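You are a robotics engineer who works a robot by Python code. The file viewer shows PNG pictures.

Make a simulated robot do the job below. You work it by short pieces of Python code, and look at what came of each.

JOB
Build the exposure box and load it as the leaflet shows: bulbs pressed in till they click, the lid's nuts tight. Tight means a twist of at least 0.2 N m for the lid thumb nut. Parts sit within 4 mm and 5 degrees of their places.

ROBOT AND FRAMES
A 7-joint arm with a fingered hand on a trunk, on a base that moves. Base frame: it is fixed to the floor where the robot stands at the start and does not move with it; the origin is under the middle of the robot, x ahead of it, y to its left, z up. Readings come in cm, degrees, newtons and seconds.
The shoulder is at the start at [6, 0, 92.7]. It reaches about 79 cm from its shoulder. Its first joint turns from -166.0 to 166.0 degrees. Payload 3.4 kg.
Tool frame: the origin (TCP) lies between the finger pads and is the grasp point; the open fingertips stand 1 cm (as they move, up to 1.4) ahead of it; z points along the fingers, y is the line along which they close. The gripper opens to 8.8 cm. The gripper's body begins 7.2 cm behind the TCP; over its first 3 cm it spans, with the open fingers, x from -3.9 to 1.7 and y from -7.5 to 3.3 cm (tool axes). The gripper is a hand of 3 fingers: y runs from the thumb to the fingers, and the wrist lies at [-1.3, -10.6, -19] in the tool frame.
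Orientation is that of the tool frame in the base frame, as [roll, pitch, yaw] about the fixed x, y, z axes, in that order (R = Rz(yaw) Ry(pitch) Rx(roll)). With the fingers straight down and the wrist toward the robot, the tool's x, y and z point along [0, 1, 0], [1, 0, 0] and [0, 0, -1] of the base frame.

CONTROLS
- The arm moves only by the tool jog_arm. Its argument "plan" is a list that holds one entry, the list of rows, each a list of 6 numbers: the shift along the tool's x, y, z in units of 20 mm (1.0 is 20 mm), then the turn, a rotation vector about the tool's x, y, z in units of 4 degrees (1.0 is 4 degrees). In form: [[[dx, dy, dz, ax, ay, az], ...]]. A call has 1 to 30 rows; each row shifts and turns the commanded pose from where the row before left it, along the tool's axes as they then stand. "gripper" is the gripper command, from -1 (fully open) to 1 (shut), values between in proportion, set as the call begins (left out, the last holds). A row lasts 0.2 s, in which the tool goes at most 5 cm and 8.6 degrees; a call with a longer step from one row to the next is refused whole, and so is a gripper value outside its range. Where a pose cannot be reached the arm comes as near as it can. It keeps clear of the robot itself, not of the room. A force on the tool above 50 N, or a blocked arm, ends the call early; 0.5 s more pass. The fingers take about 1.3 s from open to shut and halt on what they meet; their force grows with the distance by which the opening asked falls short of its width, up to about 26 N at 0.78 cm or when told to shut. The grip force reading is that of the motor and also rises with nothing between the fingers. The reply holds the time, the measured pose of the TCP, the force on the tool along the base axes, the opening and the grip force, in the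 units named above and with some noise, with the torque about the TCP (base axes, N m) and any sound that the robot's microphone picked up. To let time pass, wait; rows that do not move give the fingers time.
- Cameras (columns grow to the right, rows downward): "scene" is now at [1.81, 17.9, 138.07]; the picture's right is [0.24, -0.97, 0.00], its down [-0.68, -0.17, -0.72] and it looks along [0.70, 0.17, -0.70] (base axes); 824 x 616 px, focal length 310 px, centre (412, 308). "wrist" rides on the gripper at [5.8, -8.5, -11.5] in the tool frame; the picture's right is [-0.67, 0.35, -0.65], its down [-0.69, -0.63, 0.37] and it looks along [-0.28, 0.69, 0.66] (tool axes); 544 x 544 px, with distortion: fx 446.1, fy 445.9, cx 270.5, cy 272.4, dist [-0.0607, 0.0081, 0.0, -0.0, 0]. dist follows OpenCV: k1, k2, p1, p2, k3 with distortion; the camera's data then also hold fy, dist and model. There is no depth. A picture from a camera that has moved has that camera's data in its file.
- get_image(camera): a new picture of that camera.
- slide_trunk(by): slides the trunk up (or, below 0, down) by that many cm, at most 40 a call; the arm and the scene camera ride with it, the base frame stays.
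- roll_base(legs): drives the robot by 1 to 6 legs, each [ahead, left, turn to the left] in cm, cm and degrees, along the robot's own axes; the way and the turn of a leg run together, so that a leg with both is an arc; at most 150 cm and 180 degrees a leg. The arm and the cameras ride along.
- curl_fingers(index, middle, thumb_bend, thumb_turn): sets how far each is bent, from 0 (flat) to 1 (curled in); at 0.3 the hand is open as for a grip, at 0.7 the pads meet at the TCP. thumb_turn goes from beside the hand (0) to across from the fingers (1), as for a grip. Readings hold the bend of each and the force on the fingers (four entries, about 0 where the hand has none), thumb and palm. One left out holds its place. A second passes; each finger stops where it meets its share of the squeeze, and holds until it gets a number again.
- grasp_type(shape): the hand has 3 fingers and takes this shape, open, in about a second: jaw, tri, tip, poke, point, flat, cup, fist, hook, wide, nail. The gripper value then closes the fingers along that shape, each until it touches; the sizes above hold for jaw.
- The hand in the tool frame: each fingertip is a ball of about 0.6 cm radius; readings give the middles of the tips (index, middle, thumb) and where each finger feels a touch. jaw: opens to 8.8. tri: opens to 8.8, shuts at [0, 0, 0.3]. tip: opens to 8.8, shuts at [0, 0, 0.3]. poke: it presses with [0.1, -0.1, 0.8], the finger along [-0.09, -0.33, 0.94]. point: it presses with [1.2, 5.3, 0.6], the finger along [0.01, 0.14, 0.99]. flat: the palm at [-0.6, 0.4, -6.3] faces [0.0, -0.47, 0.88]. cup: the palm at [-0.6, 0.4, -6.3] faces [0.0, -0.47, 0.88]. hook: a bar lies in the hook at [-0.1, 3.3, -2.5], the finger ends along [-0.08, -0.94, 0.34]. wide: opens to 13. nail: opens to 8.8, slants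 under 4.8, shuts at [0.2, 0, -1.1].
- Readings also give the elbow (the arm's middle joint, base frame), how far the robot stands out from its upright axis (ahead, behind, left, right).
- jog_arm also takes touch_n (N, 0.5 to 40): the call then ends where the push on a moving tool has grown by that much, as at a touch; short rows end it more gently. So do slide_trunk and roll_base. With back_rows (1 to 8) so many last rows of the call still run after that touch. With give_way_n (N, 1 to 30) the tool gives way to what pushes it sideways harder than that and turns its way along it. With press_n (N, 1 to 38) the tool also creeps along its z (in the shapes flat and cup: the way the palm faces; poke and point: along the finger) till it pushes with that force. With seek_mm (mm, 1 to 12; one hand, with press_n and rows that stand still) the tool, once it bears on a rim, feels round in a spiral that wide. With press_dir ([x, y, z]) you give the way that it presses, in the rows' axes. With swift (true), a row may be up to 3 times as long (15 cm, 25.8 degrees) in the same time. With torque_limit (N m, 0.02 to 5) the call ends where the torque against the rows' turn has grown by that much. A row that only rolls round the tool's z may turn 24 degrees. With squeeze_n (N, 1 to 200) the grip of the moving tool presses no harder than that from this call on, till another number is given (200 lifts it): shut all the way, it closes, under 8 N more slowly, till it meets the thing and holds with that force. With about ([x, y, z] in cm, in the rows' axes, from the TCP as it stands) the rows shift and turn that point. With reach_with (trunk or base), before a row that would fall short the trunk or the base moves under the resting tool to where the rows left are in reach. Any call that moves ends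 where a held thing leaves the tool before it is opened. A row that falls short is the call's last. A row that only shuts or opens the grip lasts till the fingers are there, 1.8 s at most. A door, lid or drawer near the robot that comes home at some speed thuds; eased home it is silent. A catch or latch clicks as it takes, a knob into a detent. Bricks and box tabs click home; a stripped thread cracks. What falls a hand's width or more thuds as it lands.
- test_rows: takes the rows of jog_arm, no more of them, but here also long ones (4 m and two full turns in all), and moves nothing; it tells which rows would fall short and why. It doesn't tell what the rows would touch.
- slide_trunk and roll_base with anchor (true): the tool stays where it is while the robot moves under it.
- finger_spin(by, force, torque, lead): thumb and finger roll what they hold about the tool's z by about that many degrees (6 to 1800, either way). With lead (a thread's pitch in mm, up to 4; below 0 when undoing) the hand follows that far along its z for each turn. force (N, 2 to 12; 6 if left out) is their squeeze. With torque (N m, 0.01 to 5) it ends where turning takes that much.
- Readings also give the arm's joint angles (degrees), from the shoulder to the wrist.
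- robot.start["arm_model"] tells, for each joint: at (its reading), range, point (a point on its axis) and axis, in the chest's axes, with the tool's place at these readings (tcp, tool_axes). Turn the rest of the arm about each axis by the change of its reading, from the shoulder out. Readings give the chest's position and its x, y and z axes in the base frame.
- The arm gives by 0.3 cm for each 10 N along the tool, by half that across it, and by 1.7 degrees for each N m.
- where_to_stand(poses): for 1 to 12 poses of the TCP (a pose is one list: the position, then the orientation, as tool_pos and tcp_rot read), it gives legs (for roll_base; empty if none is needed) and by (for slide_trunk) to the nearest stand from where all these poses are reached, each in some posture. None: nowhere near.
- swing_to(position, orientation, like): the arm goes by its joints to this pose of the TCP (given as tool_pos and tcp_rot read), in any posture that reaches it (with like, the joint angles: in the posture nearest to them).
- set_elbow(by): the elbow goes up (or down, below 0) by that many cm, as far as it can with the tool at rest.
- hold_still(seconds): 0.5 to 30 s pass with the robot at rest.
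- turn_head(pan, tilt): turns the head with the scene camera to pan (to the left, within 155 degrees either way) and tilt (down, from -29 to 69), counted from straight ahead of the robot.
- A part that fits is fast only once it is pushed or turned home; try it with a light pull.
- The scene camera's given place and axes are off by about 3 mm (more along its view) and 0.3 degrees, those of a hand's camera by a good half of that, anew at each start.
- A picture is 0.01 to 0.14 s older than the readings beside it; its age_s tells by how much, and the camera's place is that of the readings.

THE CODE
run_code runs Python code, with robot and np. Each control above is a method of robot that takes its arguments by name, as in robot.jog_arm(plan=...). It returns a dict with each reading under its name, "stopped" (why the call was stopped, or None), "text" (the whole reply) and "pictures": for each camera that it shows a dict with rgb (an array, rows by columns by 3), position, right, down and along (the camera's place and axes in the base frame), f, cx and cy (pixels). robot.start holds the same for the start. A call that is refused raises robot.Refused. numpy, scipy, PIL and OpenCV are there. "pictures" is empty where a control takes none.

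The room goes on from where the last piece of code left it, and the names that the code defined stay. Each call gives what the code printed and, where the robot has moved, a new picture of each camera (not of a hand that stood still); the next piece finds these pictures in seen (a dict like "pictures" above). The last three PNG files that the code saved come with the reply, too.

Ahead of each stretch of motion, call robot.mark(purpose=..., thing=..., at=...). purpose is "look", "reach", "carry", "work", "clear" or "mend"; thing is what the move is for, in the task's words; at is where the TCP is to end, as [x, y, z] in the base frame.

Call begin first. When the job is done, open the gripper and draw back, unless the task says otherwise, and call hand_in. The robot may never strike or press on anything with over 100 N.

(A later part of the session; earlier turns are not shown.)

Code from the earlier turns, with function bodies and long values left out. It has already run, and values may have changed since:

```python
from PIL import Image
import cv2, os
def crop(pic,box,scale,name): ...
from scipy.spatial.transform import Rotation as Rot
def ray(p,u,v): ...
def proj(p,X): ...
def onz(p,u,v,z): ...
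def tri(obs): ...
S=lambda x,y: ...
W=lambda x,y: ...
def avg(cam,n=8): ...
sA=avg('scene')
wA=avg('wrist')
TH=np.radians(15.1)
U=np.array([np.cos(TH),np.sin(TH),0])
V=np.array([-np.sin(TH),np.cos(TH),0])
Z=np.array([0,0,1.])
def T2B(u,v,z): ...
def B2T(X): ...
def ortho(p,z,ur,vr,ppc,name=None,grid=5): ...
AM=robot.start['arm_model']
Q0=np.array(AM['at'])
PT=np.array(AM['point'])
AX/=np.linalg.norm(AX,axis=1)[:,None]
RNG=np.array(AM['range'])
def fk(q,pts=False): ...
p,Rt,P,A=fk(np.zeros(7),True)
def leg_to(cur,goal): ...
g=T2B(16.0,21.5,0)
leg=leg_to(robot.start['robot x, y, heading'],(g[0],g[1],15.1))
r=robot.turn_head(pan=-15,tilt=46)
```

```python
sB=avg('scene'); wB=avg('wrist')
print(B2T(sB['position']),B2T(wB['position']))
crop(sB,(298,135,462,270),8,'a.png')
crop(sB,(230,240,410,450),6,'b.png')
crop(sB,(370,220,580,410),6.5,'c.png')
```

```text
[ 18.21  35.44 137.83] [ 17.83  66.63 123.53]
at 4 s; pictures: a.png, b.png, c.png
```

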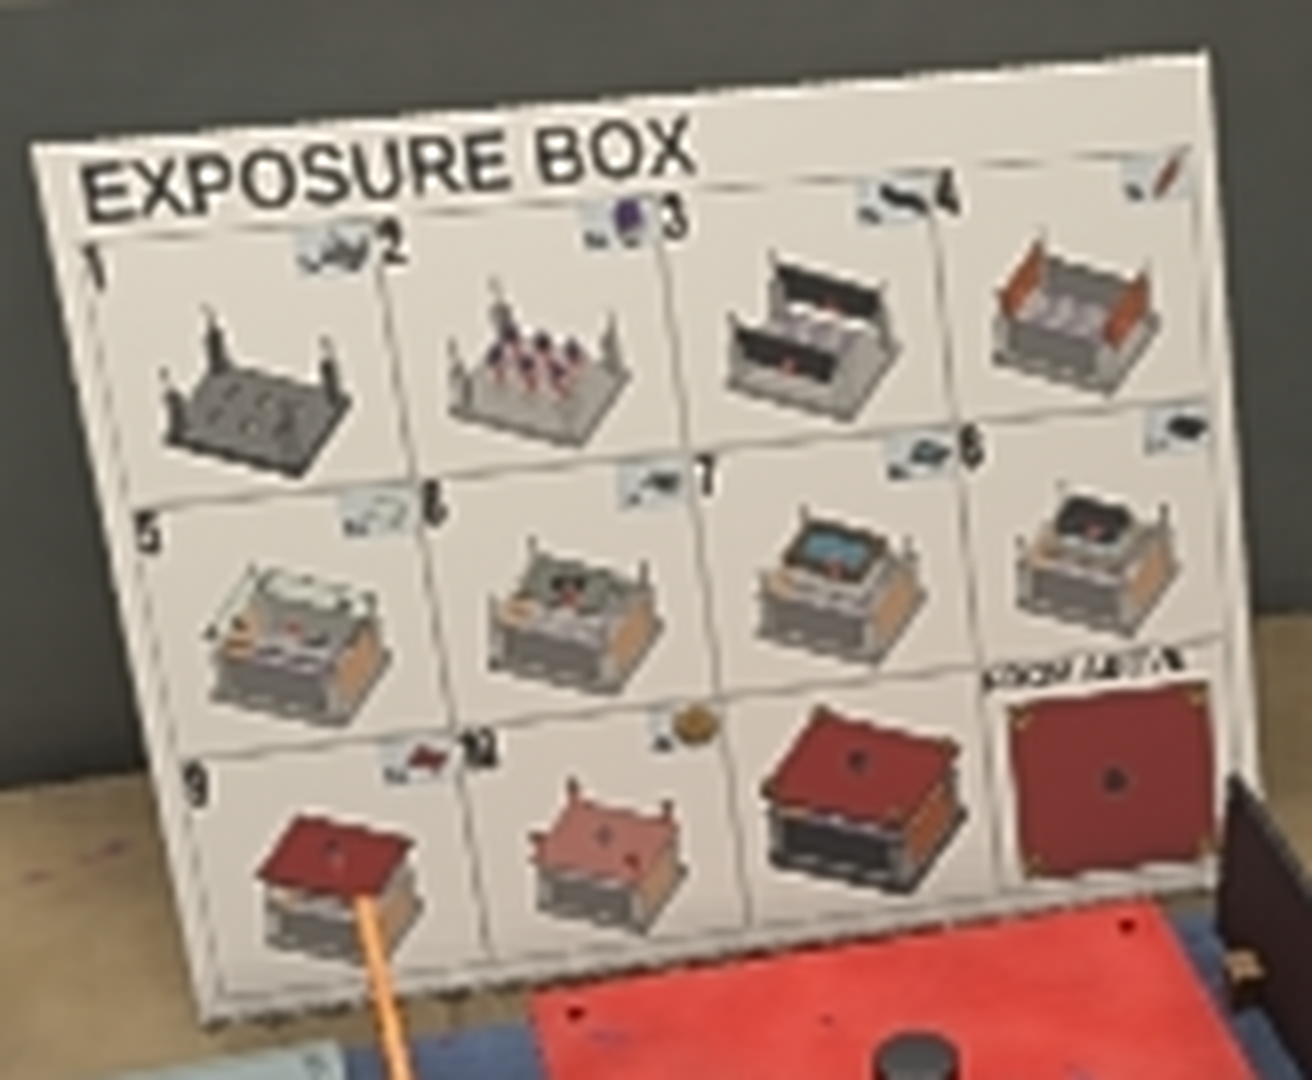

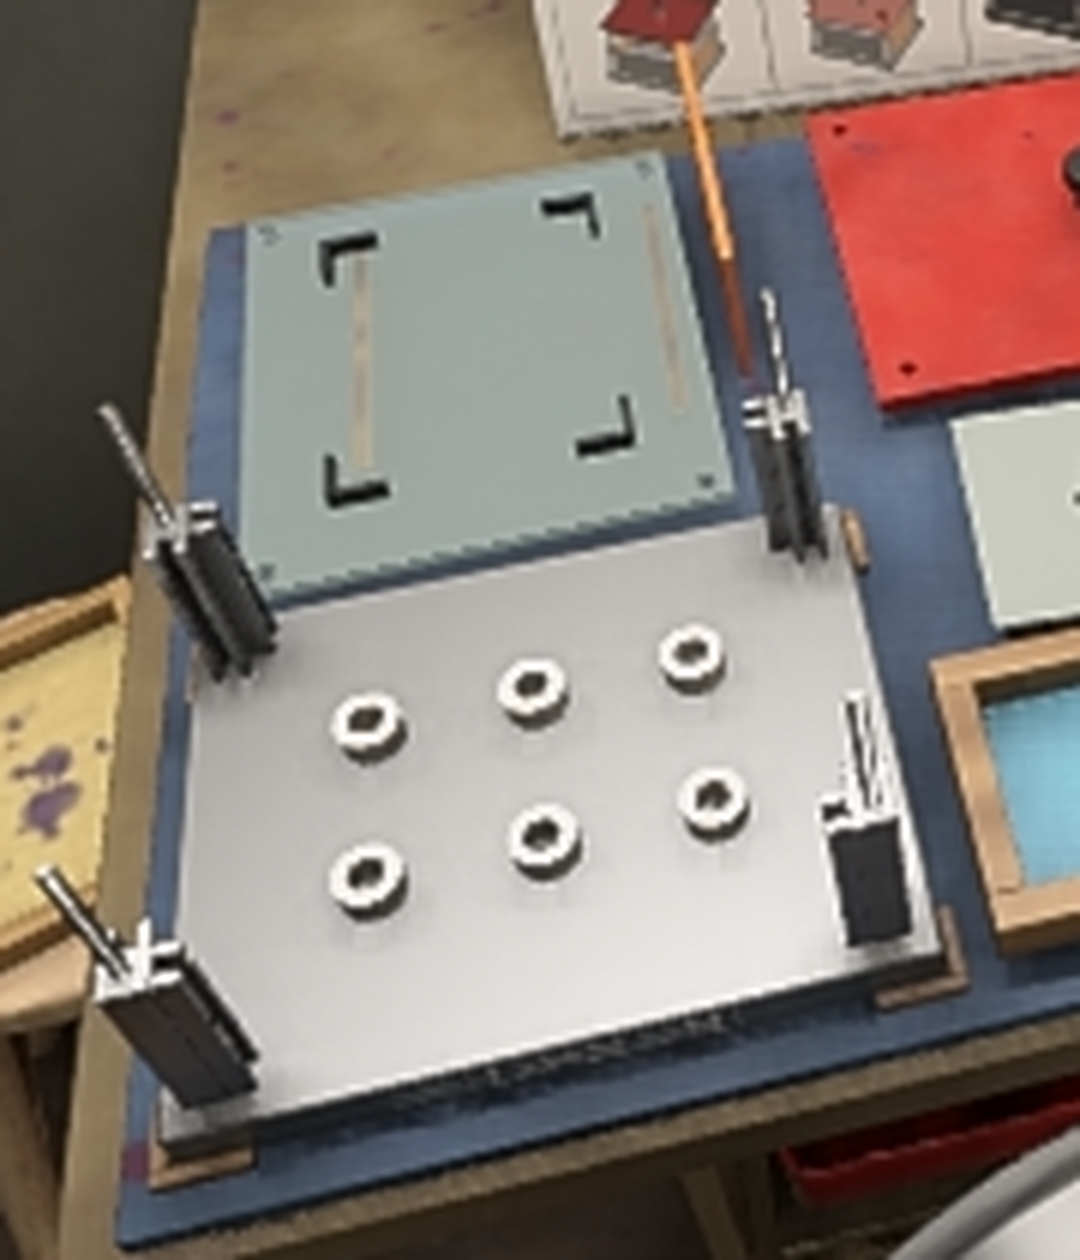

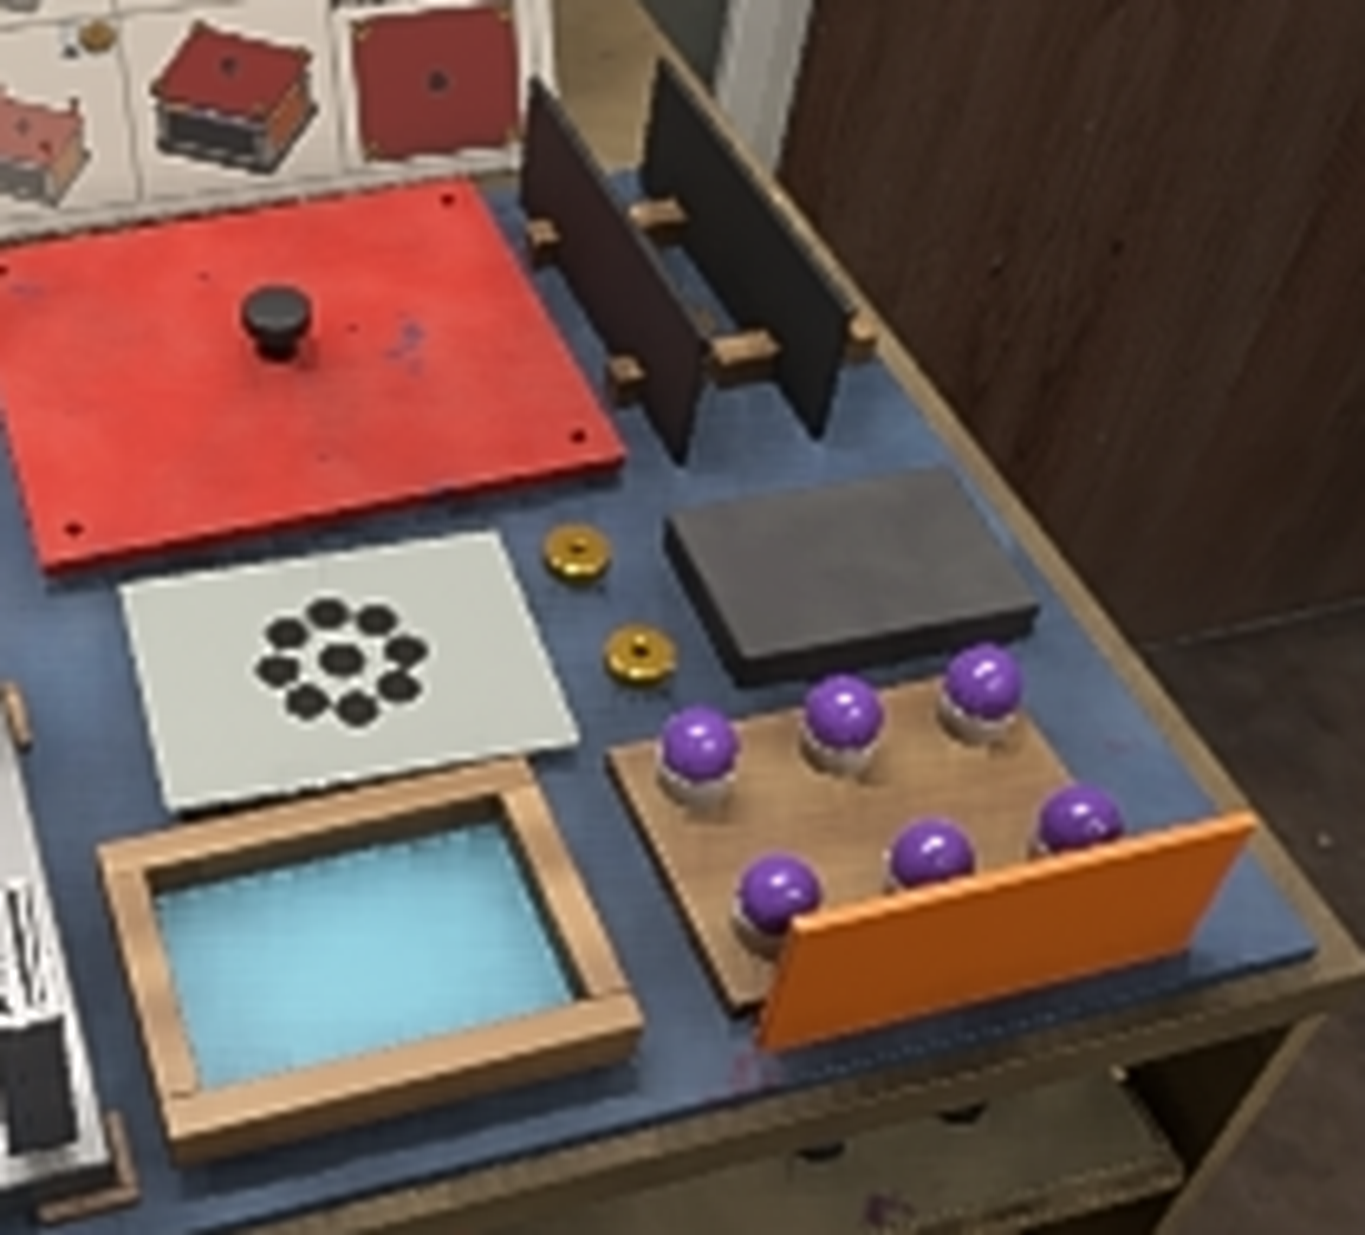

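```python
S=lambda x,y:(sA,210+x/4.5-.5,210+y/4.5-.5)
W=lambda x,y:(wA,x/3-.5,y/3-.5)
B=lambda x,y:(sB,230+x/6-.5,240+y/6-.5)
C=lambda x,y:(sB,370+x/6.5-.5,220+y/6.5-.5)
def t(n,*o):
    X,e=tri(o);print('%-14s'%n,B2T(X),e);return B2T(X)
t('sockBL',S(275,466),W(228,154),B(367,719))
t('sockBM',S(380,465),W(350,245),B(532,684))
t('sockBR',S(483,463),W(465,332),B(692,651))
t('sockFL',S(239,553),W(155,232),B(367,875))
t('sockFM',S(349,552),W(290,329),B(543,835))
t('sockFR',S(459,550),W(415,418),B(713,796))
t('rodBL',S(143,241),B(105,409));t('rodBR',S(553,238),W(742,173),B(767,293));t('rodFR',S(490,470),W(645,417),B(855,697))
t('glassFR',W(553,285),B(737,493));t('glassBR',W(652,77),B(660,152));t('glassBL',S(333,177),B(245,224))
t('gholeFL',S(262,380),B(267,572));t('gholeFR',W(540,261),B(706,481));t('gholeBR',W(635,69),B(644,168));t('gholeBL',S(345,184),B(269,234))
t('batR front',W(555,210),B(681,415));t('batR back',W(620,92),B(648,204));t('batL front',S(343,330),B(362,465))
t('film FL',S(690,491),C(166,808));t('film FR',S(958,499),C(578,742),W(865,695));t('film BR',S(960,368),C(497,532),W(902,562));t('film BL',S(716,361),C(120,586),W(703,386));t('film c',S(830,425),C(341,660),W(783,538))
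t('frame BL',S(628,499),C(98,850),W(603,490));t('frame FR',S(913,647),C(641,1020),W(812,843));t('frame FL',S(603,652),C(170,1136),W(530,655));t('frame BR',S(909,497),C(524,757))
t('foam BL',S(1068,375),C(666,517));t('foam BR',S(1270,374),C(950,469));t('foam FR',S(1290,466),C(1039,604));t('foam FL',S(1077,469),C(735,657))
t('nut1',S(1005,386),C(577,549),W(930,608));t('nut2',S(1018,452),C(640,651))
for n,a,b in [('bulbBL',(1017,505),(699,744)),('bulbBM',(1120,503),(844,713)),('bulbBR',(1221,501),(984,682)),('bulbFL',(1028,599),(779,895)),('bulbFM',(1136,598),(932,860)),('bulbFR',(1245,596),(1081,827))]: t(n,S(*a),C(*b))
t('or1 TL',S(1001,606),C(797,922));t('or1 TR',S(1334,602),C(1252,818));t('or1 BL',S(997,699),C(761,1050));t('or1 BR',S(1296,695),C(1187,948))
t('or2 TF',S(589,230),B(726,256),W(680,148));t('or2 TB',S(616,95),B(681,43),W(735,24));t('or2 BF',S(603,312),W(607,236),B(747,376))
t('dk1 TB',S(1078,96),C(533,79),W(1095,383));t('dk1 TF',S(1110,262),C(708,341),W(1087,575));t('dk1 BF',S(1103,347),C(683,462),W(1002,625))
t('dk2 TB',S(1167,96),C(661,59),W(1152,440));t('dk2 TF',S(1215,262),C(848,310));t('dk2 BF',S(1202,348),C(817,438))
t('knob',S(866,212),C(277,307),W(887,346));t('lidFL',S(698,323),C(74,528),W(702,332));t('lidFR',S(1034,320),C(578,436),W(972,562));t('lidBR',S(1014,168),C(448,201),W(994,395))
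t('mat FR',S(1398,712),C(1314,946));t('tray BL',S(973,505),C(608,750));t('base FR',S(572,671),B(940,950),W(472,640))
```

```text
sockBL         [60.22 49.72 84.52] [0.06 0.19 0.14]
sockBM         [60.42 44.23 84.34] [0.02 0.11 0.11]
sockBR         [60.33 38.66 84.44] [0.03 0.1  0.11]
sockFL         [54.05 49.73 84.54] [0.03 0.1  0.12]
sockFM         [54.08 44.21 84.49] [0.03 0.09 0.12]
sockFR         [54.15 38.68 84.45] [0.05 0.08 0.11]
rodBL          [66.59 55.17 94.92] [0.03 0.03]
rodBR          [65.64 33.77 95.62] [0.16 0.12 0.19]
rodFR          [48.68 33.77 95.75] [0.12 0.13 0.18]
glassFR        [68.23 36.17 83.48] [0.1 0.1]
glassBR        [91.33 36.72 82.77] [0.23 0.23]
glassBL        [92.3  56.06 81.84] [0.04 0.04]
gholeFL        [70.19 54.25 82.07] [0.05 0.05]
gholeFR        [69.26 37.23 83.36] [0.13 0.13]
gholeBR        [90.2  37.69 82.94] [0.1 0.1]
gholeBL        [91.3  54.95 81.86] [0. 0.]
batR front     [72.81 37.79 83.7 ] [0.1 0.1]
batR back      [88.2  37.74 82.35] [0.16 0.16]
batL front     [75.31 50.85 81.71] [0.09 0.09]
film FL        [60.88 27.82 81.47] [0.02 0.02]
film FR        [59.25 12.98 82.33] [0.14 0.2  0.15]
film BR        [69.75 12.36 82.64] [0.12 0.17 0.13]
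film BL        [70.7  27.08 82.63] [0.09 0.21 0.14]
film c         [65.02 20.08 82.53] [0.08 0.16 0.11]
frame BL       [57.5  30.52 84.46] [0.06 0.22 0.16]
frame FR       [47.18 15.81 84.45] [0.23 0.3  0.14]
frame FL       [47.32 30.59 84.28] [0.25 0.26 0.05]
frame BR       [58.46 15.6  83.24] [0.02 0.02]
foam BL        [68.82  5.86 82.65] [0.01 0.01]
foam BR        [68.28 -6.1  82.88] [0.08 0.08]
foam FR        [60.61 -5.63 82.93] [0.01 0.01]
foam FL        [61.78  5.99 81.93] [0.1 0.1]
nut1           [68.14  9.74 82.58] [0.11 0.09 0.11]
nut2           [62.96  9.28 82.06] [0.01 0.01]
bulbBL         [56.76  9.95 84.22] [0.03 0.03]
bulbBM         [56.78  4.5  84.19] [0.05 0.05]
bulbBR         [56.74 -0.84 84.27] [0.05 0.05]
bulbFL         [50.4   9.92 84.14] [0.06 0.06]
bulbFM         [50.31  4.56 84.2 ] [0.05 0.05]
bulbFR         [50.25 -0.84 84.24] [0.08 0.08]
or1 TL         [47.08 11.63 87.85] [0.01 0.01]
or1 TR         [47.1  -3.81 87.62] [0.03 0.03]
or1 BL         [46.97 11.5  80.75] [0.03 0.03]
or1 BR         [46.15 -3.   81.9 ] [0.12 0.12]
or2 TF         [76.62 34.73 88.34] [0.25 0.19 0.21]
or2 TB         [92.02 34.92 88.24] [0.04 0.1  0.12]
or2 BF         [76.07 34.74 82.19] [0.14 0.15 0.26]
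dk1 TB         [91.59  3.33 88.14] [0.12 0.21 0.15]
dk1 TF         [71.91  3.63 88.67] [0.07 0.13 0.08]
dk1 BF         [72.5   3.31 81.76] [0.11 0.14 0.13]
dk2 TB         [91.63 -2.83 88.12] [0.16 0.16 0.15]
dk2 TF         [73.29 -3.03 87.59] [0.04 0.04]
dk2 BF         [73.54 -3.31 80.56] [0.02 0.02]
knob           [82.65 17.86 84.89] [0.04 0.05 0.09]
lidFL          [73.65 28.32 83.17] [0.05 0.12 0.09]
lidFR          [73.66  7.56 83.08] [0.11 0.15 0.11]
lidBR          [90.45  7.52 83.09] [0.07 0.11 0.08]
mat FR         [45.95 -8.26 80.43] [0.01 0.01]
tray BL        [59.05 12.07 81.85] [0.02 0.02]
base FR        [47.96 32.42 82.29] [0.07 0.13 0.07]
at 4 s; pictures: none, as the robot has not moved
```

```python
from scipy.optimize import least_squares
RT=np.stack([U,V,Z],1)   # table -> base
def Rdown(psi,tx=0,ty=0):
    # tool axes in the table frame: y along heading psi, z down; then tilt about tool x (tx) and tool y (ty)
    a=np.radians(psi);y=np.array([np.cos(a),np.sin(a),0]);z=np.array([0,0,-1.]);x=np.cross(y,z)
    return np.stack([x,y,z],1)@Rot.from_euler('XY',[tx,ty],degrees=True).as_matrix()
def ik(pT,RTt,chest,q0=None,Rc=None,w=0.002):
    # chest: table-frame position of chest
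    Rc=np.eye(3) if Rc is None else Rc
    p=Rc.T@(np.array(pT)-chest);R=Rc.T@RTt
    if q0 is None: q0=np.array([-np.degrees(np.arctan2(p[1],p[0]-6)),30,0,70,0,50,0])
    q0=np.clip(q0,RNG[:,0]+.1,RNG[:,1]-.1)
    def f(q):
        a,b=fk(q);return np.r_[a-p,20*Rot.from_matrix(b@R.T).as_rotvec(),w*(q-q0)]
    s=least_squares(f,q0,bounds=(RNG[:,0],RNG[:,1]))
    return s.x,np.linalg.norm(s.fun[:6])
chestT=B2T(r['chest position']);print(chestT)
keys={'bulbFR':([50.3,-.8,85.4],Rdown(-90)),'bulbFL':([50.3,10,85.4],Rdown(-90)),'sockBL':([60.3,49.7,87],Rdown(0)),'sockFR':([54,38.7,87],Rdown(-45)),
'dk2':([82,-3,87.5],Rdown(-90,0,20)),'dk2-':([82,-3,87.5],Rdown(-90,0,-20)),'dk2+90':([82,-3,87.5],Rdown(90,0,-25)),'dkF':([48.6,44,100],Rdown(0,0,20)),'dkB':([65.6,44,100],Rdown(0,0,20)),
'or2':([83,34.7,87.5],Rdown(90)),'or2-':([83,34.7,87.5],Rdown(-90)),'orL':([57,54.7,100],Rdown(90)),'orL-':([57,54.7,100],Rdown(-90)),'knob':([82.6,17.9,85],Rdown(0)),'nut':([84,0,83],Rdown(-20)),'nutFR':([48.6,33.8,97],Rdown(20))}
for h in (92.7,102,111):
    print(h)
    for k,(p,R) in keys.items():
        q,e=ik(p,R,np.r_[chestT[:2],h]);print('  %-8s'%k,q.round(),round(e,2))
```

```text
[16.5  21.69 92.71]
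92.7
  bulbFR   [ 37.  -5.  13. 129. -45.  49.  94.] 0.0
  bulbFL   [ 25. -11.  22. 134. -39.  60. 108.] 0.0
  sockBL   [-54.  13. -11. 105. -37.  40.  68.] 0.0
  sockFR   [-40.   2.   6. 118. -41.  67. 110.] 0.0
  dk2      [  2.  54. -30.  48.  -9.  54.  85.] 0.0
  dk2-     [  9.  71. -22.  14. -21.  87.  65.] 6.81
  dk2+90   [  37.   72.   27.   14.   18.   86. -127.] 4.7
  dkF      [-24. -31.  13. 125.  -3.  44.  47.] 0.0
  dkB      [-27.   2.  -2.  96.  -0.  40.  31.] 0.0
  or2      [  1.  70.  22.  14.  17.  85. -83.] 3.9
  or2-     [-26.  70. -28.  14. -10.  96. 103.] 5.26
  orL      [-25.  18.  10.  75.  29.  69. -62.] 0.0
  orL-     [-71.  46. -45.  41.  -0. 115. 121.] 3.92
  knob     [ 8. 39.  4. 69.  2. 34. -7.] 0.0
  nut      [21. 55.  0. 46.  0. 42. -1.] 0.0
  nutFR    [-22. -38.   1. 133.  -2.  48.   4.] 0.0
102
  bulbFR   [ 21.   9.  -4. 134. -62.  38. 117.] 0.01
  bulbFL   [-79.  53. -89. 140.  28.  37.  62.] 0.0
  sockBL   [-88.  33. -51. 111.  -5.  21.  53.] 0.0
  sockFR   [-114.   45.  -79.  124.   11.   42.   78.] 0.0
  dk2      [ -2.  61. -36.  56.  -3.  42.  89.] 0.0
  dk2-     [  9.  79. -21.  14. -20.  82.  70.] 5.97
  dk2+90   [  37.   80.   27.   14.   17.   81. -132.] 3.92
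  dkF      [-18. -28.  21. 140.  -1.  26.  48.] 0.0
  dkB      [-29.   6.  -5. 109.   1.  23.  30.] 0.0
  or2      [  0.  79.  21.  14.  16.  80. -88.] 2.96
  or2-     [-25.  79. -27.  14.  -9.  91. 107.] 4.32
  orL      [-21.  19.  14.  90.  32.  54. -72.] 0.0
  orL-     [-65.  55. -36.  38.  -0. 115. 127.] 0.89
  knob     [ 9. 47.  5. 74.  1. 22. -8.] 0.0
  nut      [21. 62.  0. 51.  0. 30. -1.] 0.0
  nutFR    [-24. -33.   0. 147.  -5.  30.   7.] 0.31
111
  bulbFR   [-34.  50. -58. 132.  29.   9.  51.] 0.0
  bulbFL   [-62.  53. -63. 138.  28.  20.  73.] 0.0
  sockBL   [-85.  48. -47. 110.  17.   9.  40.] 0.0
  sockFR   [-102.   53.  -61.  123.   16.   30.   83.] 0.0
  dk2      [ -4.  73. -40.  55.   3.  35.  92.] 0.0
  dk2-     [  9.  88. -23.  14. -18.  76.  75.] 6.03
  dk2+90   [  37.   89.   27.   14.   17.   74. -138.] 4.07
  dkF      [  4. -18.  45. 147.  -3.   8.  53.] 0.72
  dkB      [-31.  15.  -8. 116.  13.   8.  20.] 0.0
  or2      [  0.  87.  22.  14.  16.  73. -93.] 2.97
  or2-     [-25.  87. -27.  14.  -7.  84. 112.] 4.31
  orL      [ -7.  29.  31.  98.  26.  39. -75.] 0.0
  orL-     [-65.  60. -30.  45.  -1. 106. 132.] 0.0
  knob     [10. 59.  6. 73. -1. 12. -7.] 0.0
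  nut      [21. 74.  0. 46.  0. 23. -1.] 0.0
  nutFR    [-41. -12. -16. 147. -23.  16.  24.] 3.1
at 4 s; pictures: none, as the robot has not moved
```

```python
from scipy.spatial.transform import Slerp
import time
ST={'r':r}
def pose(r=None):
    r=r or ST['r']
    return B2T(r['tool_pos']),RT.T@Rot.from_euler('xyz',r['tcp_rot'],degrees=True).as_matrix()
def psi_of(R): return np.degrees(np.arctan2(R[1,1],R[0,1]))
def brief(r):
    p,R=pose(r);F=B2T(r['contact_force'])
    s='t=%.1f p=%s psi=%.1f z=%s F=%s T=%s w=%.2f gf=%.1f ff=%s q=%s'%(r['time'],p,psi_of(R),np.round(R[:,2],3).tolist(),F.round(1),B2T(r['ft_torque']),r['grip_width'],r['gripper_force'],r['finger forces'],np.round(r['joint angles']).astype(int).tolist())
    known=('time:','tool_pos','tcp_rot','contact_force','ft_torque','grip_width','gripper_force','shape','bend','finger forces','fingertips','joint angles','elbow','trunk travel','robot x','stands out','chest ','head pan')
    ex=[l for l in r['text'].split('\n') if not l.startswith(known)]
    print(s,('\n   STOP: %s'%r['stopped']) if r['stopped'] else '',('\n   '+' | '.join(ex)) if ex else '')
def upd(r,show=True):
    ST['r']=r
    if show: brief(r)
    return r
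def rows_from(poses,start=None):
    p,R=start or pose();rows=[]
    for p2,R2 in poses:
        rows.append([float(x) for x in np.r_[R.T@(p2-p)/2,np.degrees(Rot.from_matrix(R.T@R2).as_rotvec())/4]]);p,R=p2,R2
    return rows
def path(wps,v=20,w=38,blend=3.0,start=None,acc=0.45):
    # smooth path through waypoints (table frame); v cm/s, w deg/s
    p0,R0=start or pose();Ps=[np.array(p0,float)];Rs=[R0]
    for x in wps:
        p,R=x if isinstance(x,tuple) else (x,None)
        Ps.append(np.array(p,float));Rs.append(Rs[-1] if R is None else R)
    d=[max(np.linalg.norm(Ps[i+1]-Ps[i])/v,np.degrees(Rot.from_matrix(Rs[i].T@Rs[i+1]).magnitude())/w,1e-3) for i in range(len(Ps)-1)]
    ts=np.r_[0,np.cumsum(d)];sl=Slerp(ts,Rot.from_matrix(np.array(Rs)));Ps=np.array(Ps)
    def at(t):
        t=np.clip(t,0,ts[-1]);return np.stack([np.interp(t,ts,Ps[:,k]) for k in range(3)],-1),sl(t)
    def sm(t):
        for i in range(1,len(ts)-1):
            b=min(blend/v,d[i-1]/2,d[i]/2)
            if abs(t-ts[i])<b:
                a=(t-ts[i]+b)/(2*b);P3,R3=at(np.array([ts[i]-b,ts[i],ts[i]+b]));ww=np.array([(1-a)**2,2*a*(1-a),a*a])
                return ww@P3,R3.mean(weights=ww).as_matrix()
        P1,R1=at(np.array([t]));return P1[0],R1[0].as_matrix()
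    L=ts[-1];ta=min(acc,L);T=L+ta;n=max(int(np.ceil(T/0.2)),1);out=[]
    for k in range(1,n+1):
        t=T*k/n
        s=t*t/(2*ta) if t<ta else (L-(T-t)**2/(2*ta) if t>T-ta else t-ta/2)
        out.append(sm(s))
    return out
def jog(rows,show=True,**kw): return upd(robot.jog_arm(plan=[rows],**kw),show)
def move(wps,v=20,w=38,blend=3.0,hold=0,test=False,acc=0.45,**kw):
    rows=rows_from(path(wps,v,w,blend,acc=acc))+[[0.]*6]*hold
    if test:
        for i in range(0,1): print(len(rows),robot.test_rows(plan=[rows[:30]])['text'])
        return
    for i in range(0,len(rows),30):
        r=jog(rows[i:i+30],**kw)
        if r['stopped']: break
    return r
def mark(purpose,thing,pT): robot.mark(purpose=purpose,thing=thing,at=[round(float(x),1) for x in T2B(*pT)])
PIC={'sA':sA,'wA':wA,'sB':sB,'wB':wB}
def snap(name,cams='ws',n=6):
    for c in cams:
        p=avg('wrist' if c=='w' else 'scene',n);p['tool']=pose();p['r']={k:v for k,v in ST['r'].items() if k!='pictures'};PIC[c+name]=p
print(pose())
move([([49,45,104],Rdown(-5))],test=True)
mark('reach','bulb',[56.8,10,86])
move([([49,45,104],Rdown(-5))])
snap('1')
crop(PIC['w1'],(0,0,544,544),2.5,'a.png')
```

```text
(array([ 26.47,  60.73, 112.08]), array([[ 0.,  1., -0.],
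       [ 1., -0., -0.],
       [-0.,  0., -1.]]))
10 every row is in reach
fingertips at the last pose, as now bent (base frame): [[40.4, 57.5, 103.9], [40.8, 56.1, 103.8], [30.8, 55.3, 104.0]]
t=6.6 p=[ 48.94  44.95 104.07] psi=-5.0 z=[0.0, 0.003, -1.0] F=[-0.1 -0.4 -0.6] T=[-0.01 -0.01  0.06] w=8.77 gf=0.1 ff=[0.1, 0.1, 0.0, 0.1, 0.0, 0.0] q=[-64, -14, -7, 103, -35, 75, 66]  
   joints allow a turn about the tool's z of: [70.0, -160.0]
at 7 s; pictures: scene, wrist, a.png
```

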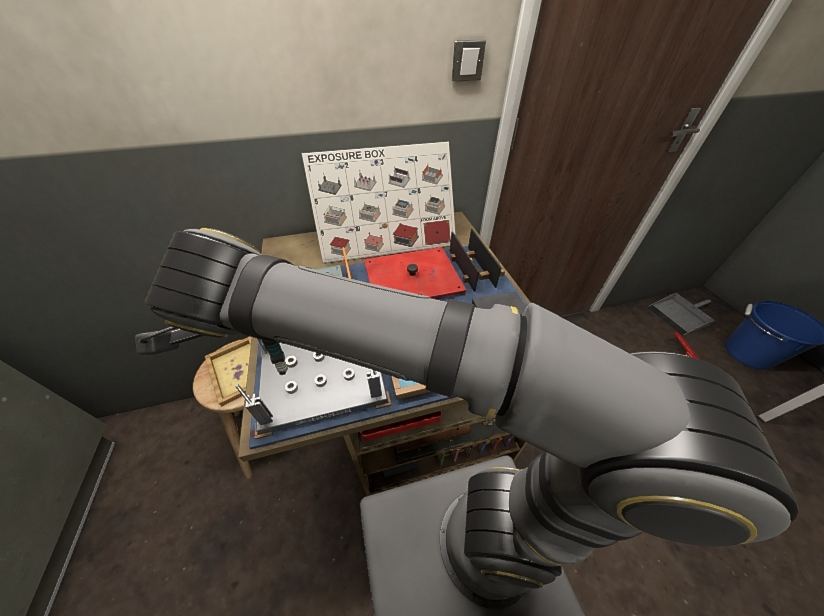

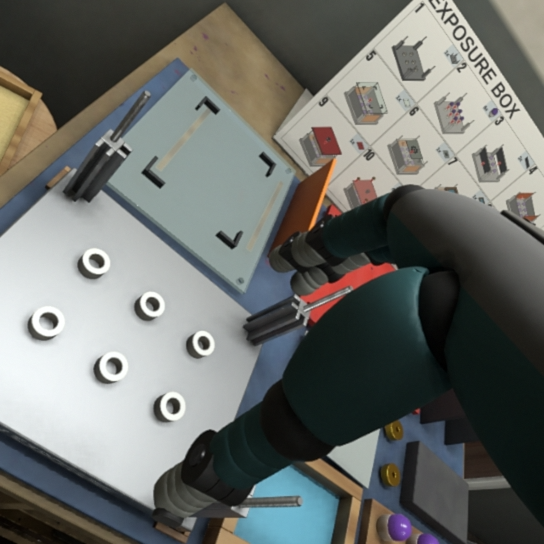

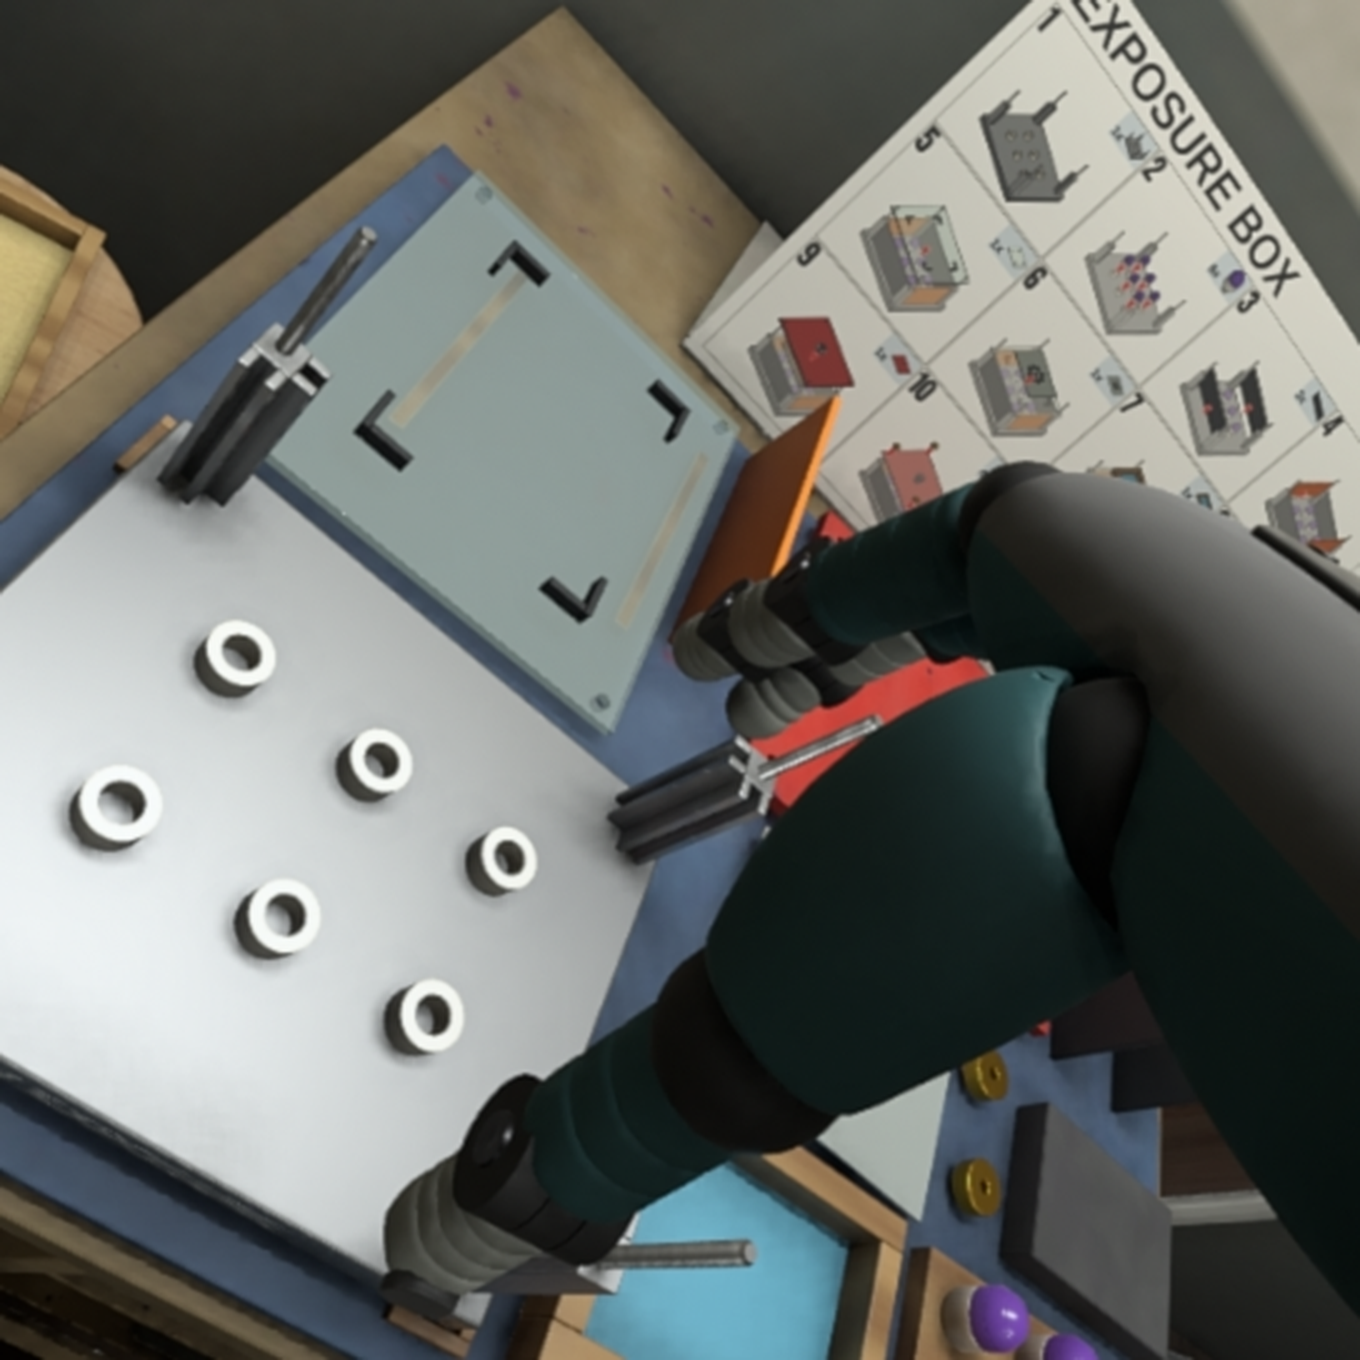

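```python
move([([51,34,102.5],Rdown(-10)),([54,19,98],Rdown(-15))],gripper=0.0)
snap('2')
crop(PIC['w2'],(0,0,544,544),2.5,'a.png')
print(ST['r']['fingertips'],ST['r']['bend'])
```

```text
t=9.0 p=[54.17 18.91 98.23] psi=-14.7 z=[-0.001, -0.005, -1.0] F=[0.4 0.6 0.6] T=[-0.01 -0.01  0.  ] w=4.34 gf=0.1 ff=[0.0, 0.0, 0.0, 0.0, 0.0, 0.0] q=[-53, -41, -35, 126, -48, 62, 46]  
   joints allow a turn about the tool's z of: [130.0, -150.0]
[[0.48, 2.83, 0.37], [-0.88, 2.81, 0.31], [0.04, -2.87, 0.17]] [0.5, 0.5, 0.52, 1.0]
at 9 s; pictures: scene, wrist, a.png
```

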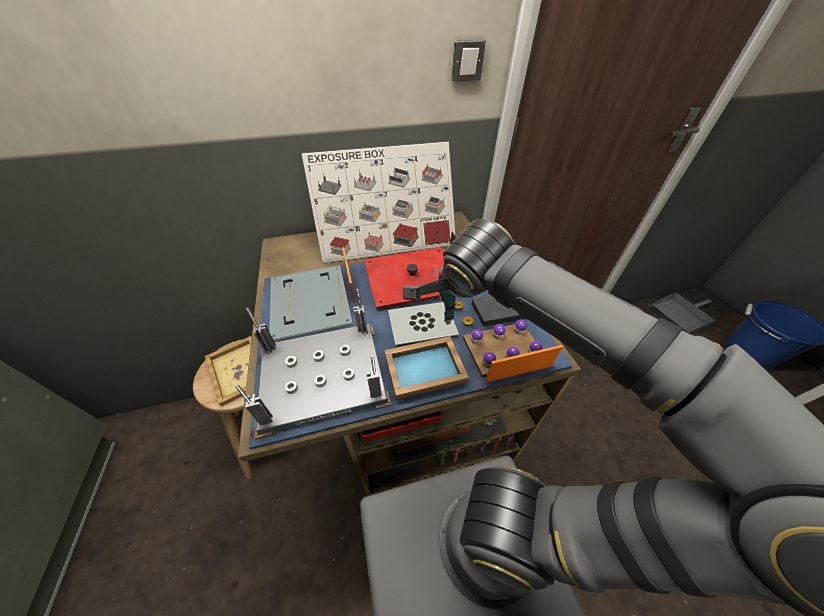

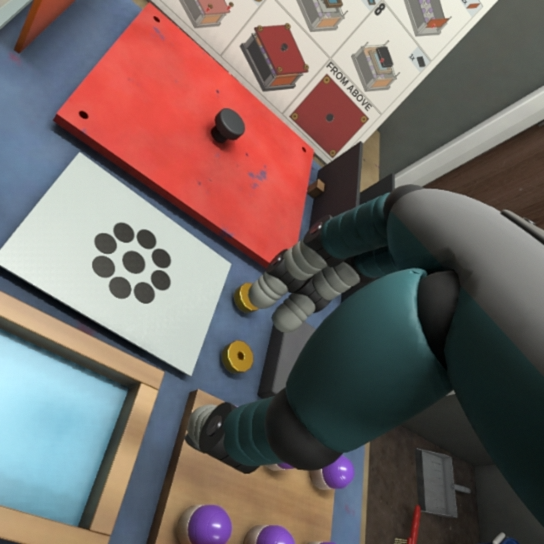

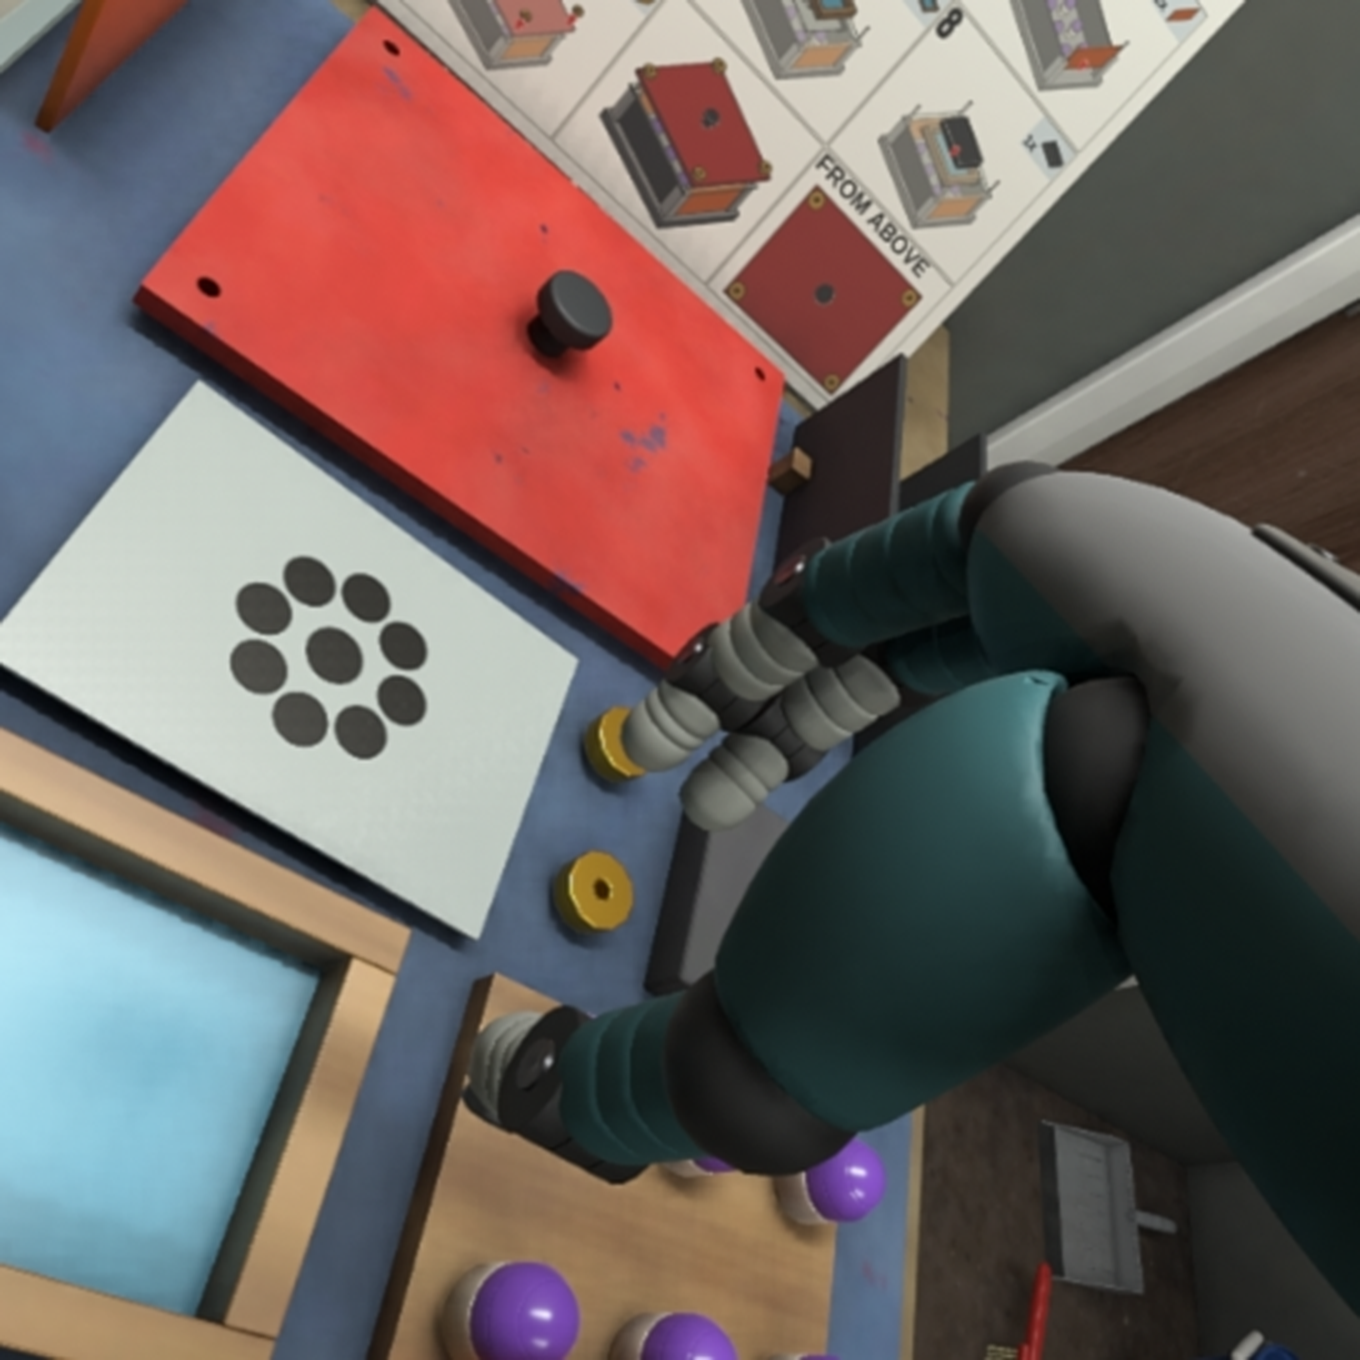

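```python
from scipy.ndimage import map_coordinates, gaussian_filter1d
CAL={'w':np.zeros(6),'s':np.zeros(6)}
def cor(p,c=None):
    # picture with the mount correction applied
    k='w' if 'dist' in p else 's';c=CAL[k] if c is None else c
    q=dict(p);Rm=np.stack([p['right'],p['down'],p['along']],1);u_,_,vt=np.linalg.svd(Rm);Rm=u_@vt
    q['position']=p['position']+Rm@c[:3];Rm=Rm@Rot.from_rotvec(np.radians(c[3:6])).as_matrix()
    q['right'],q['down'],q['along']=Rm.T;return q
def pj(p,XT): return proj(p,np.atleast_2d(XT)@RT.T)
def samp(p,XT,ch=None):
    px=np.atleast_2d(pj(p,XT.reshape(-1,3)));im=p['rgb'].astype(float);im=im.mean(2) if ch is None else im@np.array(ch,float)
    return map_coordinates(im,[px[:,1],px[:,0]],order=1,mode='nearest').reshape(XT.shape[:-1])
def circ(p,c,r,pol,dr=0.3,ch=None,it=3,arc=None):
    # fit a level circle near c (table frame); pol=+1: brighter outside
    c=np.array(c,float)
    for k in range(it):
        an=np.radians(np.arange(0,360,7.5) if arc is None else np.arange(arc[0],arc[1],5));rs=np.linspace(max(r-dr,0.02),r+dr,41)
        X=c+np.stack([np.outer(np.cos(an),rs),np.outer(np.sin(an),rs),np.zeros((len(an),41))],-1)
        g=gaussian_filter1d(samp(p,X,ch),2,axis=1,order=1,mode='nearest')*pol
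        gm=g.max(1);wg=np.clip(g-0.5*gm[:,None],0,None)+1e-9;re=(wg*rs).sum(1)/wg.sum(1);w=np.clip(gm/np.median(gm),0,1)
        E=c[:2]+np.stack([np.cos(an),np.sin(an)],1)*re[:,None]
        s=least_squares(lambda x:w*(np.linalg.norm(E-x[:2],axis=1)-x[2]),np.r_[c[:2],r],loss='cauchy',f_scale=0.03)
        c[:2]=s.x[:2];r=s.x[2]
    return c,r,np.median(abs(s.fun))
def at(p,u,v,z): return B2T(onz(p,u,v,z))
OBS={}
def addc(name,pn,px,z,r,pol,dr=0.3,ch=None):
    p=cor(PIC[pn]);c,rr,e=circ(p,at(p,*px,z),r,pol,dr,ch);OBS[(name,pn)]=pj(p,c);print(name,pn,c,round(rr,2),round(e,3),OBS[(name,pn)]-px)
w25=lambda x,y:np.array([x/2.5-.5,y/2.5-.5])
man={'sockBL':dict(sA=S(275,466)[1:],wA=W(228,154)[1:],sB=B(367,719)[1:],w1=w25(240,653)),
'sockBM':dict(sA=S(380,465)[1:],wA=W(350,245)[1:],sB=B(532,684)[1:],w1=w25(379,761)),
'sockBR':dict(sA=S(483,463)[1:],wA=W(465,332)[1:],sB=B(692,651)[1:],w1=w25(508,858)),
'sockFL':dict(sA=S(239,553)[1:],wA=W(155,232)[1:],sB=B(367,875)[1:],w1=w25(120,802)),
'sockFM':dict(sA=S(349,552)[1:],wA=W(290,329)[1:],sB=B(543,835)[1:],w1=w25(283,914)),
'sockFR':dict(wA=W(415,418)[1:],sB=B(713,796)[1:],w1=w25(431,1015))}
for n,d in man.items():
    for pn,px in d.items(): addc(n,pn,np.array(px),84.5,0.55,1)
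addc('sockFM','wB',np.array([282.5,323.5]),84.5,.55,1);addc('sockFL','wB',np.array([252,295.]),84.5,.55,1)
cf={'sA':S(830,425)[1:],'wA':W(783,538)[1:],'sB':C(341,660)[1:],'w2':w25(334,655)}
c2=at(PIC['w2'],*cf['w2'],82.5)
for i,px in enumerate([(334,655),(309,581),(366,598),(403,645),(401,700),(360,732),(300,719),(258,666),(263,608)]):
    X=at(PIC['w2'],*w25(*px),82.5)-c2
    for pn in cf: addc('dot%d'%i,pn,pj(PIC[pn],at(PIC[pn],*cf[pn],82.5)+X),82.5,0.78,1,0.25)
```

```text
sockBL sA [60.15 49.73 84.5 ] 0.51 0.028 [0.   0.52]
sockBL wA [60.31 49.54 84.5 ] 0.59 0.008 [ 1.21 -0.93]
sockBL sB [60.31 49.91 84.5 ] 0.58 0.03 [-0.22  0.08]
sockBL w1 [60.36 49.52 84.5 ] 0.61 0.004 [ 0.78 -0.12]
sockBM sA [60.2  44.18 84.5 ] 0.52 0.021 [-0.26  0.22]
sockBM wA [60.33 43.99 84.5 ] 0.58 0.01 [ 1.56 -0.05]
sockBM sB [60.32 44.35 84.5 ] 0.54 0.018 [-0.14  0.05]
sockBM w1 [60.36 44.01 84.5 ] 0.61 0.004 [ 1.2  -0.25]
sockBR sA [60.08 38.59 84.5 ] 0.55 0.017 [-0.09  0.64]
sockBR wA [60.35 38.46 84.5 ] 0.58 0.01 [1.21 0.  ]
sockBR sB [60.24 38.78 84.5 ] 0.57 0.02 [-0.04  0.24]
sockBR w1 [60.37 38.5  84.5 ] 0.61 0.005 [ 0.7  -0.18]
sockFL sA [54.01 49.74 84.5 ] 0.55 0.022 [-0.19  0.3 ]
sockFL wA [54.17 49.53 84.5 ] 0.59 0.008 [1.47 0.03]
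sockFL sB [54.16 49.9  84.5 ] 0.57 0.011 [-0.17 -0.23]
sockFL w1 [54.25 49.5  84.5 ] 0.62 0.004 [0.81 0.31]
sockFM sA [54.02 44.17 84.5 ] 0.55 0.017 [-0.05  0.06]
sockFM wA [54.19 43.99 84.5 ] 0.59 0.008 [1.48 0.08]
sockFM sB [54.11 44.39 84.5 ] 0.58 0.021 [-0.36  0.09]
sockFM w1 [54.26 44.   84.5 ] 0.62 0.003 [1.02 0.43]
sockFR wA [54.21 38.44 84.5 ] 0.58 0.007 [1.47 0.4 ]
sockFR sB [54.15 38.78 84.5 ] 0.58 0.025 [ 0.02 -0.01]
sockFR w1 [54.27 38.49 84.5 ] 0.61 0.004 [0.88 0.  ]
sockFM wB [54.14 44.41 84.5 ] 0.57 0.007 [ 1.49 -0.4 ]
sockFL wB [54.12 49.94 84.5 ] 0.58 0.007 [ 2.72 -0.61]
dot0 sA [64.87 19.97 82.5 ] 0.88 0.027 [0.19 0.27]
dot0 wA [65.14 19.91 82.5 ] 0.85 0.009 [0.1  0.02]
dot0 sB [65.06 20.21 82.5 ] 0.85 0.023 [0.1  0.03]
dot0 w2 [65.24 19.81 82.5 ] 0.88 0.003 [0.34 0.23]
dot1 sA [66.71 21.5  82.5 ] 0.78 0.02 [0.27 0.04]
dot1 wA [66.89 21.48 82.5 ] 0.77 0.015 [ 0.04 -0.06]
dot1 sB [66.82 21.78 82.5 ] 0.79 0.023 [-0.    0.01]
dot1 w2 [67.   21.36 82.5 ] 0.8 0.003 [0.38 0.19]
dot2 sA [67.24 19.8  82.5 ] 0.73 0.016 [0.22 0.15]
dot2 wA [67.49 19.76 82.5 ] 0.75 0.009 [ 0.05 -0.14]
dot2 sB [67.41 20.07 82.5 ] 0.81 0.028 [-0.01 -0.02]
dot2 w2 [67.58 19.66 82.5 ] 0.8 0.004 [ 0.2  -0.02]
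dot3 sA [66.42 18.16 82.5 ] 0.74 0.013 [0.37 0.31]
dot3 wA [66.71 18.13 82.5 ] 0.76 0.013 [0.17 0.09]
dot3 sB [66.63 18.4  82.5 ] 0.78 0.028 [0.26 0.01]
dot3 w2 [66.8  18.04 82.5 ] 0.8 0.002 [0.24 0.38]
dot4 sA [64.72 17.55 82.5 ] 0.76 0.022 [0.49 0.25]
dot4 wA [64.97 17.54 82.5 ] 0.78 0.015 [0.23 0.16]
dot4 sB [64.89 17.84 82.5 ] 0.77 0.038 [0.24 0.05]
dot4 w2 [65.09 17.46 82.5 ] 0.8 0.004 [0.46 0.14]
dot5 sA [63.12 18.34 82.5 ] 0.77 0.027 [0.43 0.18]
dot5 wA [63.35 18.32 82.5 ] 0.76 0.011 [0.21 0.12]
dot5 sB [63.3  18.58 82.5 ] 0.79 0.03 [ 0.31 -0.1 ]
dot5 w2 [63.47 18.24 82.5 ] 0.8 0.003 [ 0.43 -0.01]
dot6 sA [62.52 20.09 82.5 ] 0.78 0.029 [0.22 0.25]
dot6 wA [62.75 20.05 82.5 ] 0.76 0.008 [-0.01  0.07]
dot6 sB [62.66 20.35 82.5 ] 0.77 0.021 [0.08 0.16]
dot6 w2 [62.89 19.94 82.5 ] 0.8 0.004 [0.32 0.02]
dot7 sA [63.3  21.75 82.5 ] 0.77 0.022 [0.1  0.27]
dot7 wA [63.53 21.69 82.5 ] 0.76 0.015 [-0.04  0.09]
dot7 sB [63.47 21.98 82.5 ] 0.77 0.027 [0.06 0.11]
dot7 w2 [63.68 21.56 82.5 ] 0.8 0.002 [0.52 0.25]
dot8 sA [65.04 22.32 82.5 ] 0.76 0.022 [0.17 0.17]
dot8 wA [65.27 22.28 82.5 ] 0.76 0.012 [ 0.01 -0.07]
dot8 sB [65.18 22.57 82.5 ] 0.77 0.029 [0.04 0.08]
dot8 w2 [65.38 22.14 82.5 ] 0.8 0.002 [0.54 0.24]
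at 9 s; pictures: none, as the robot has not moved
```

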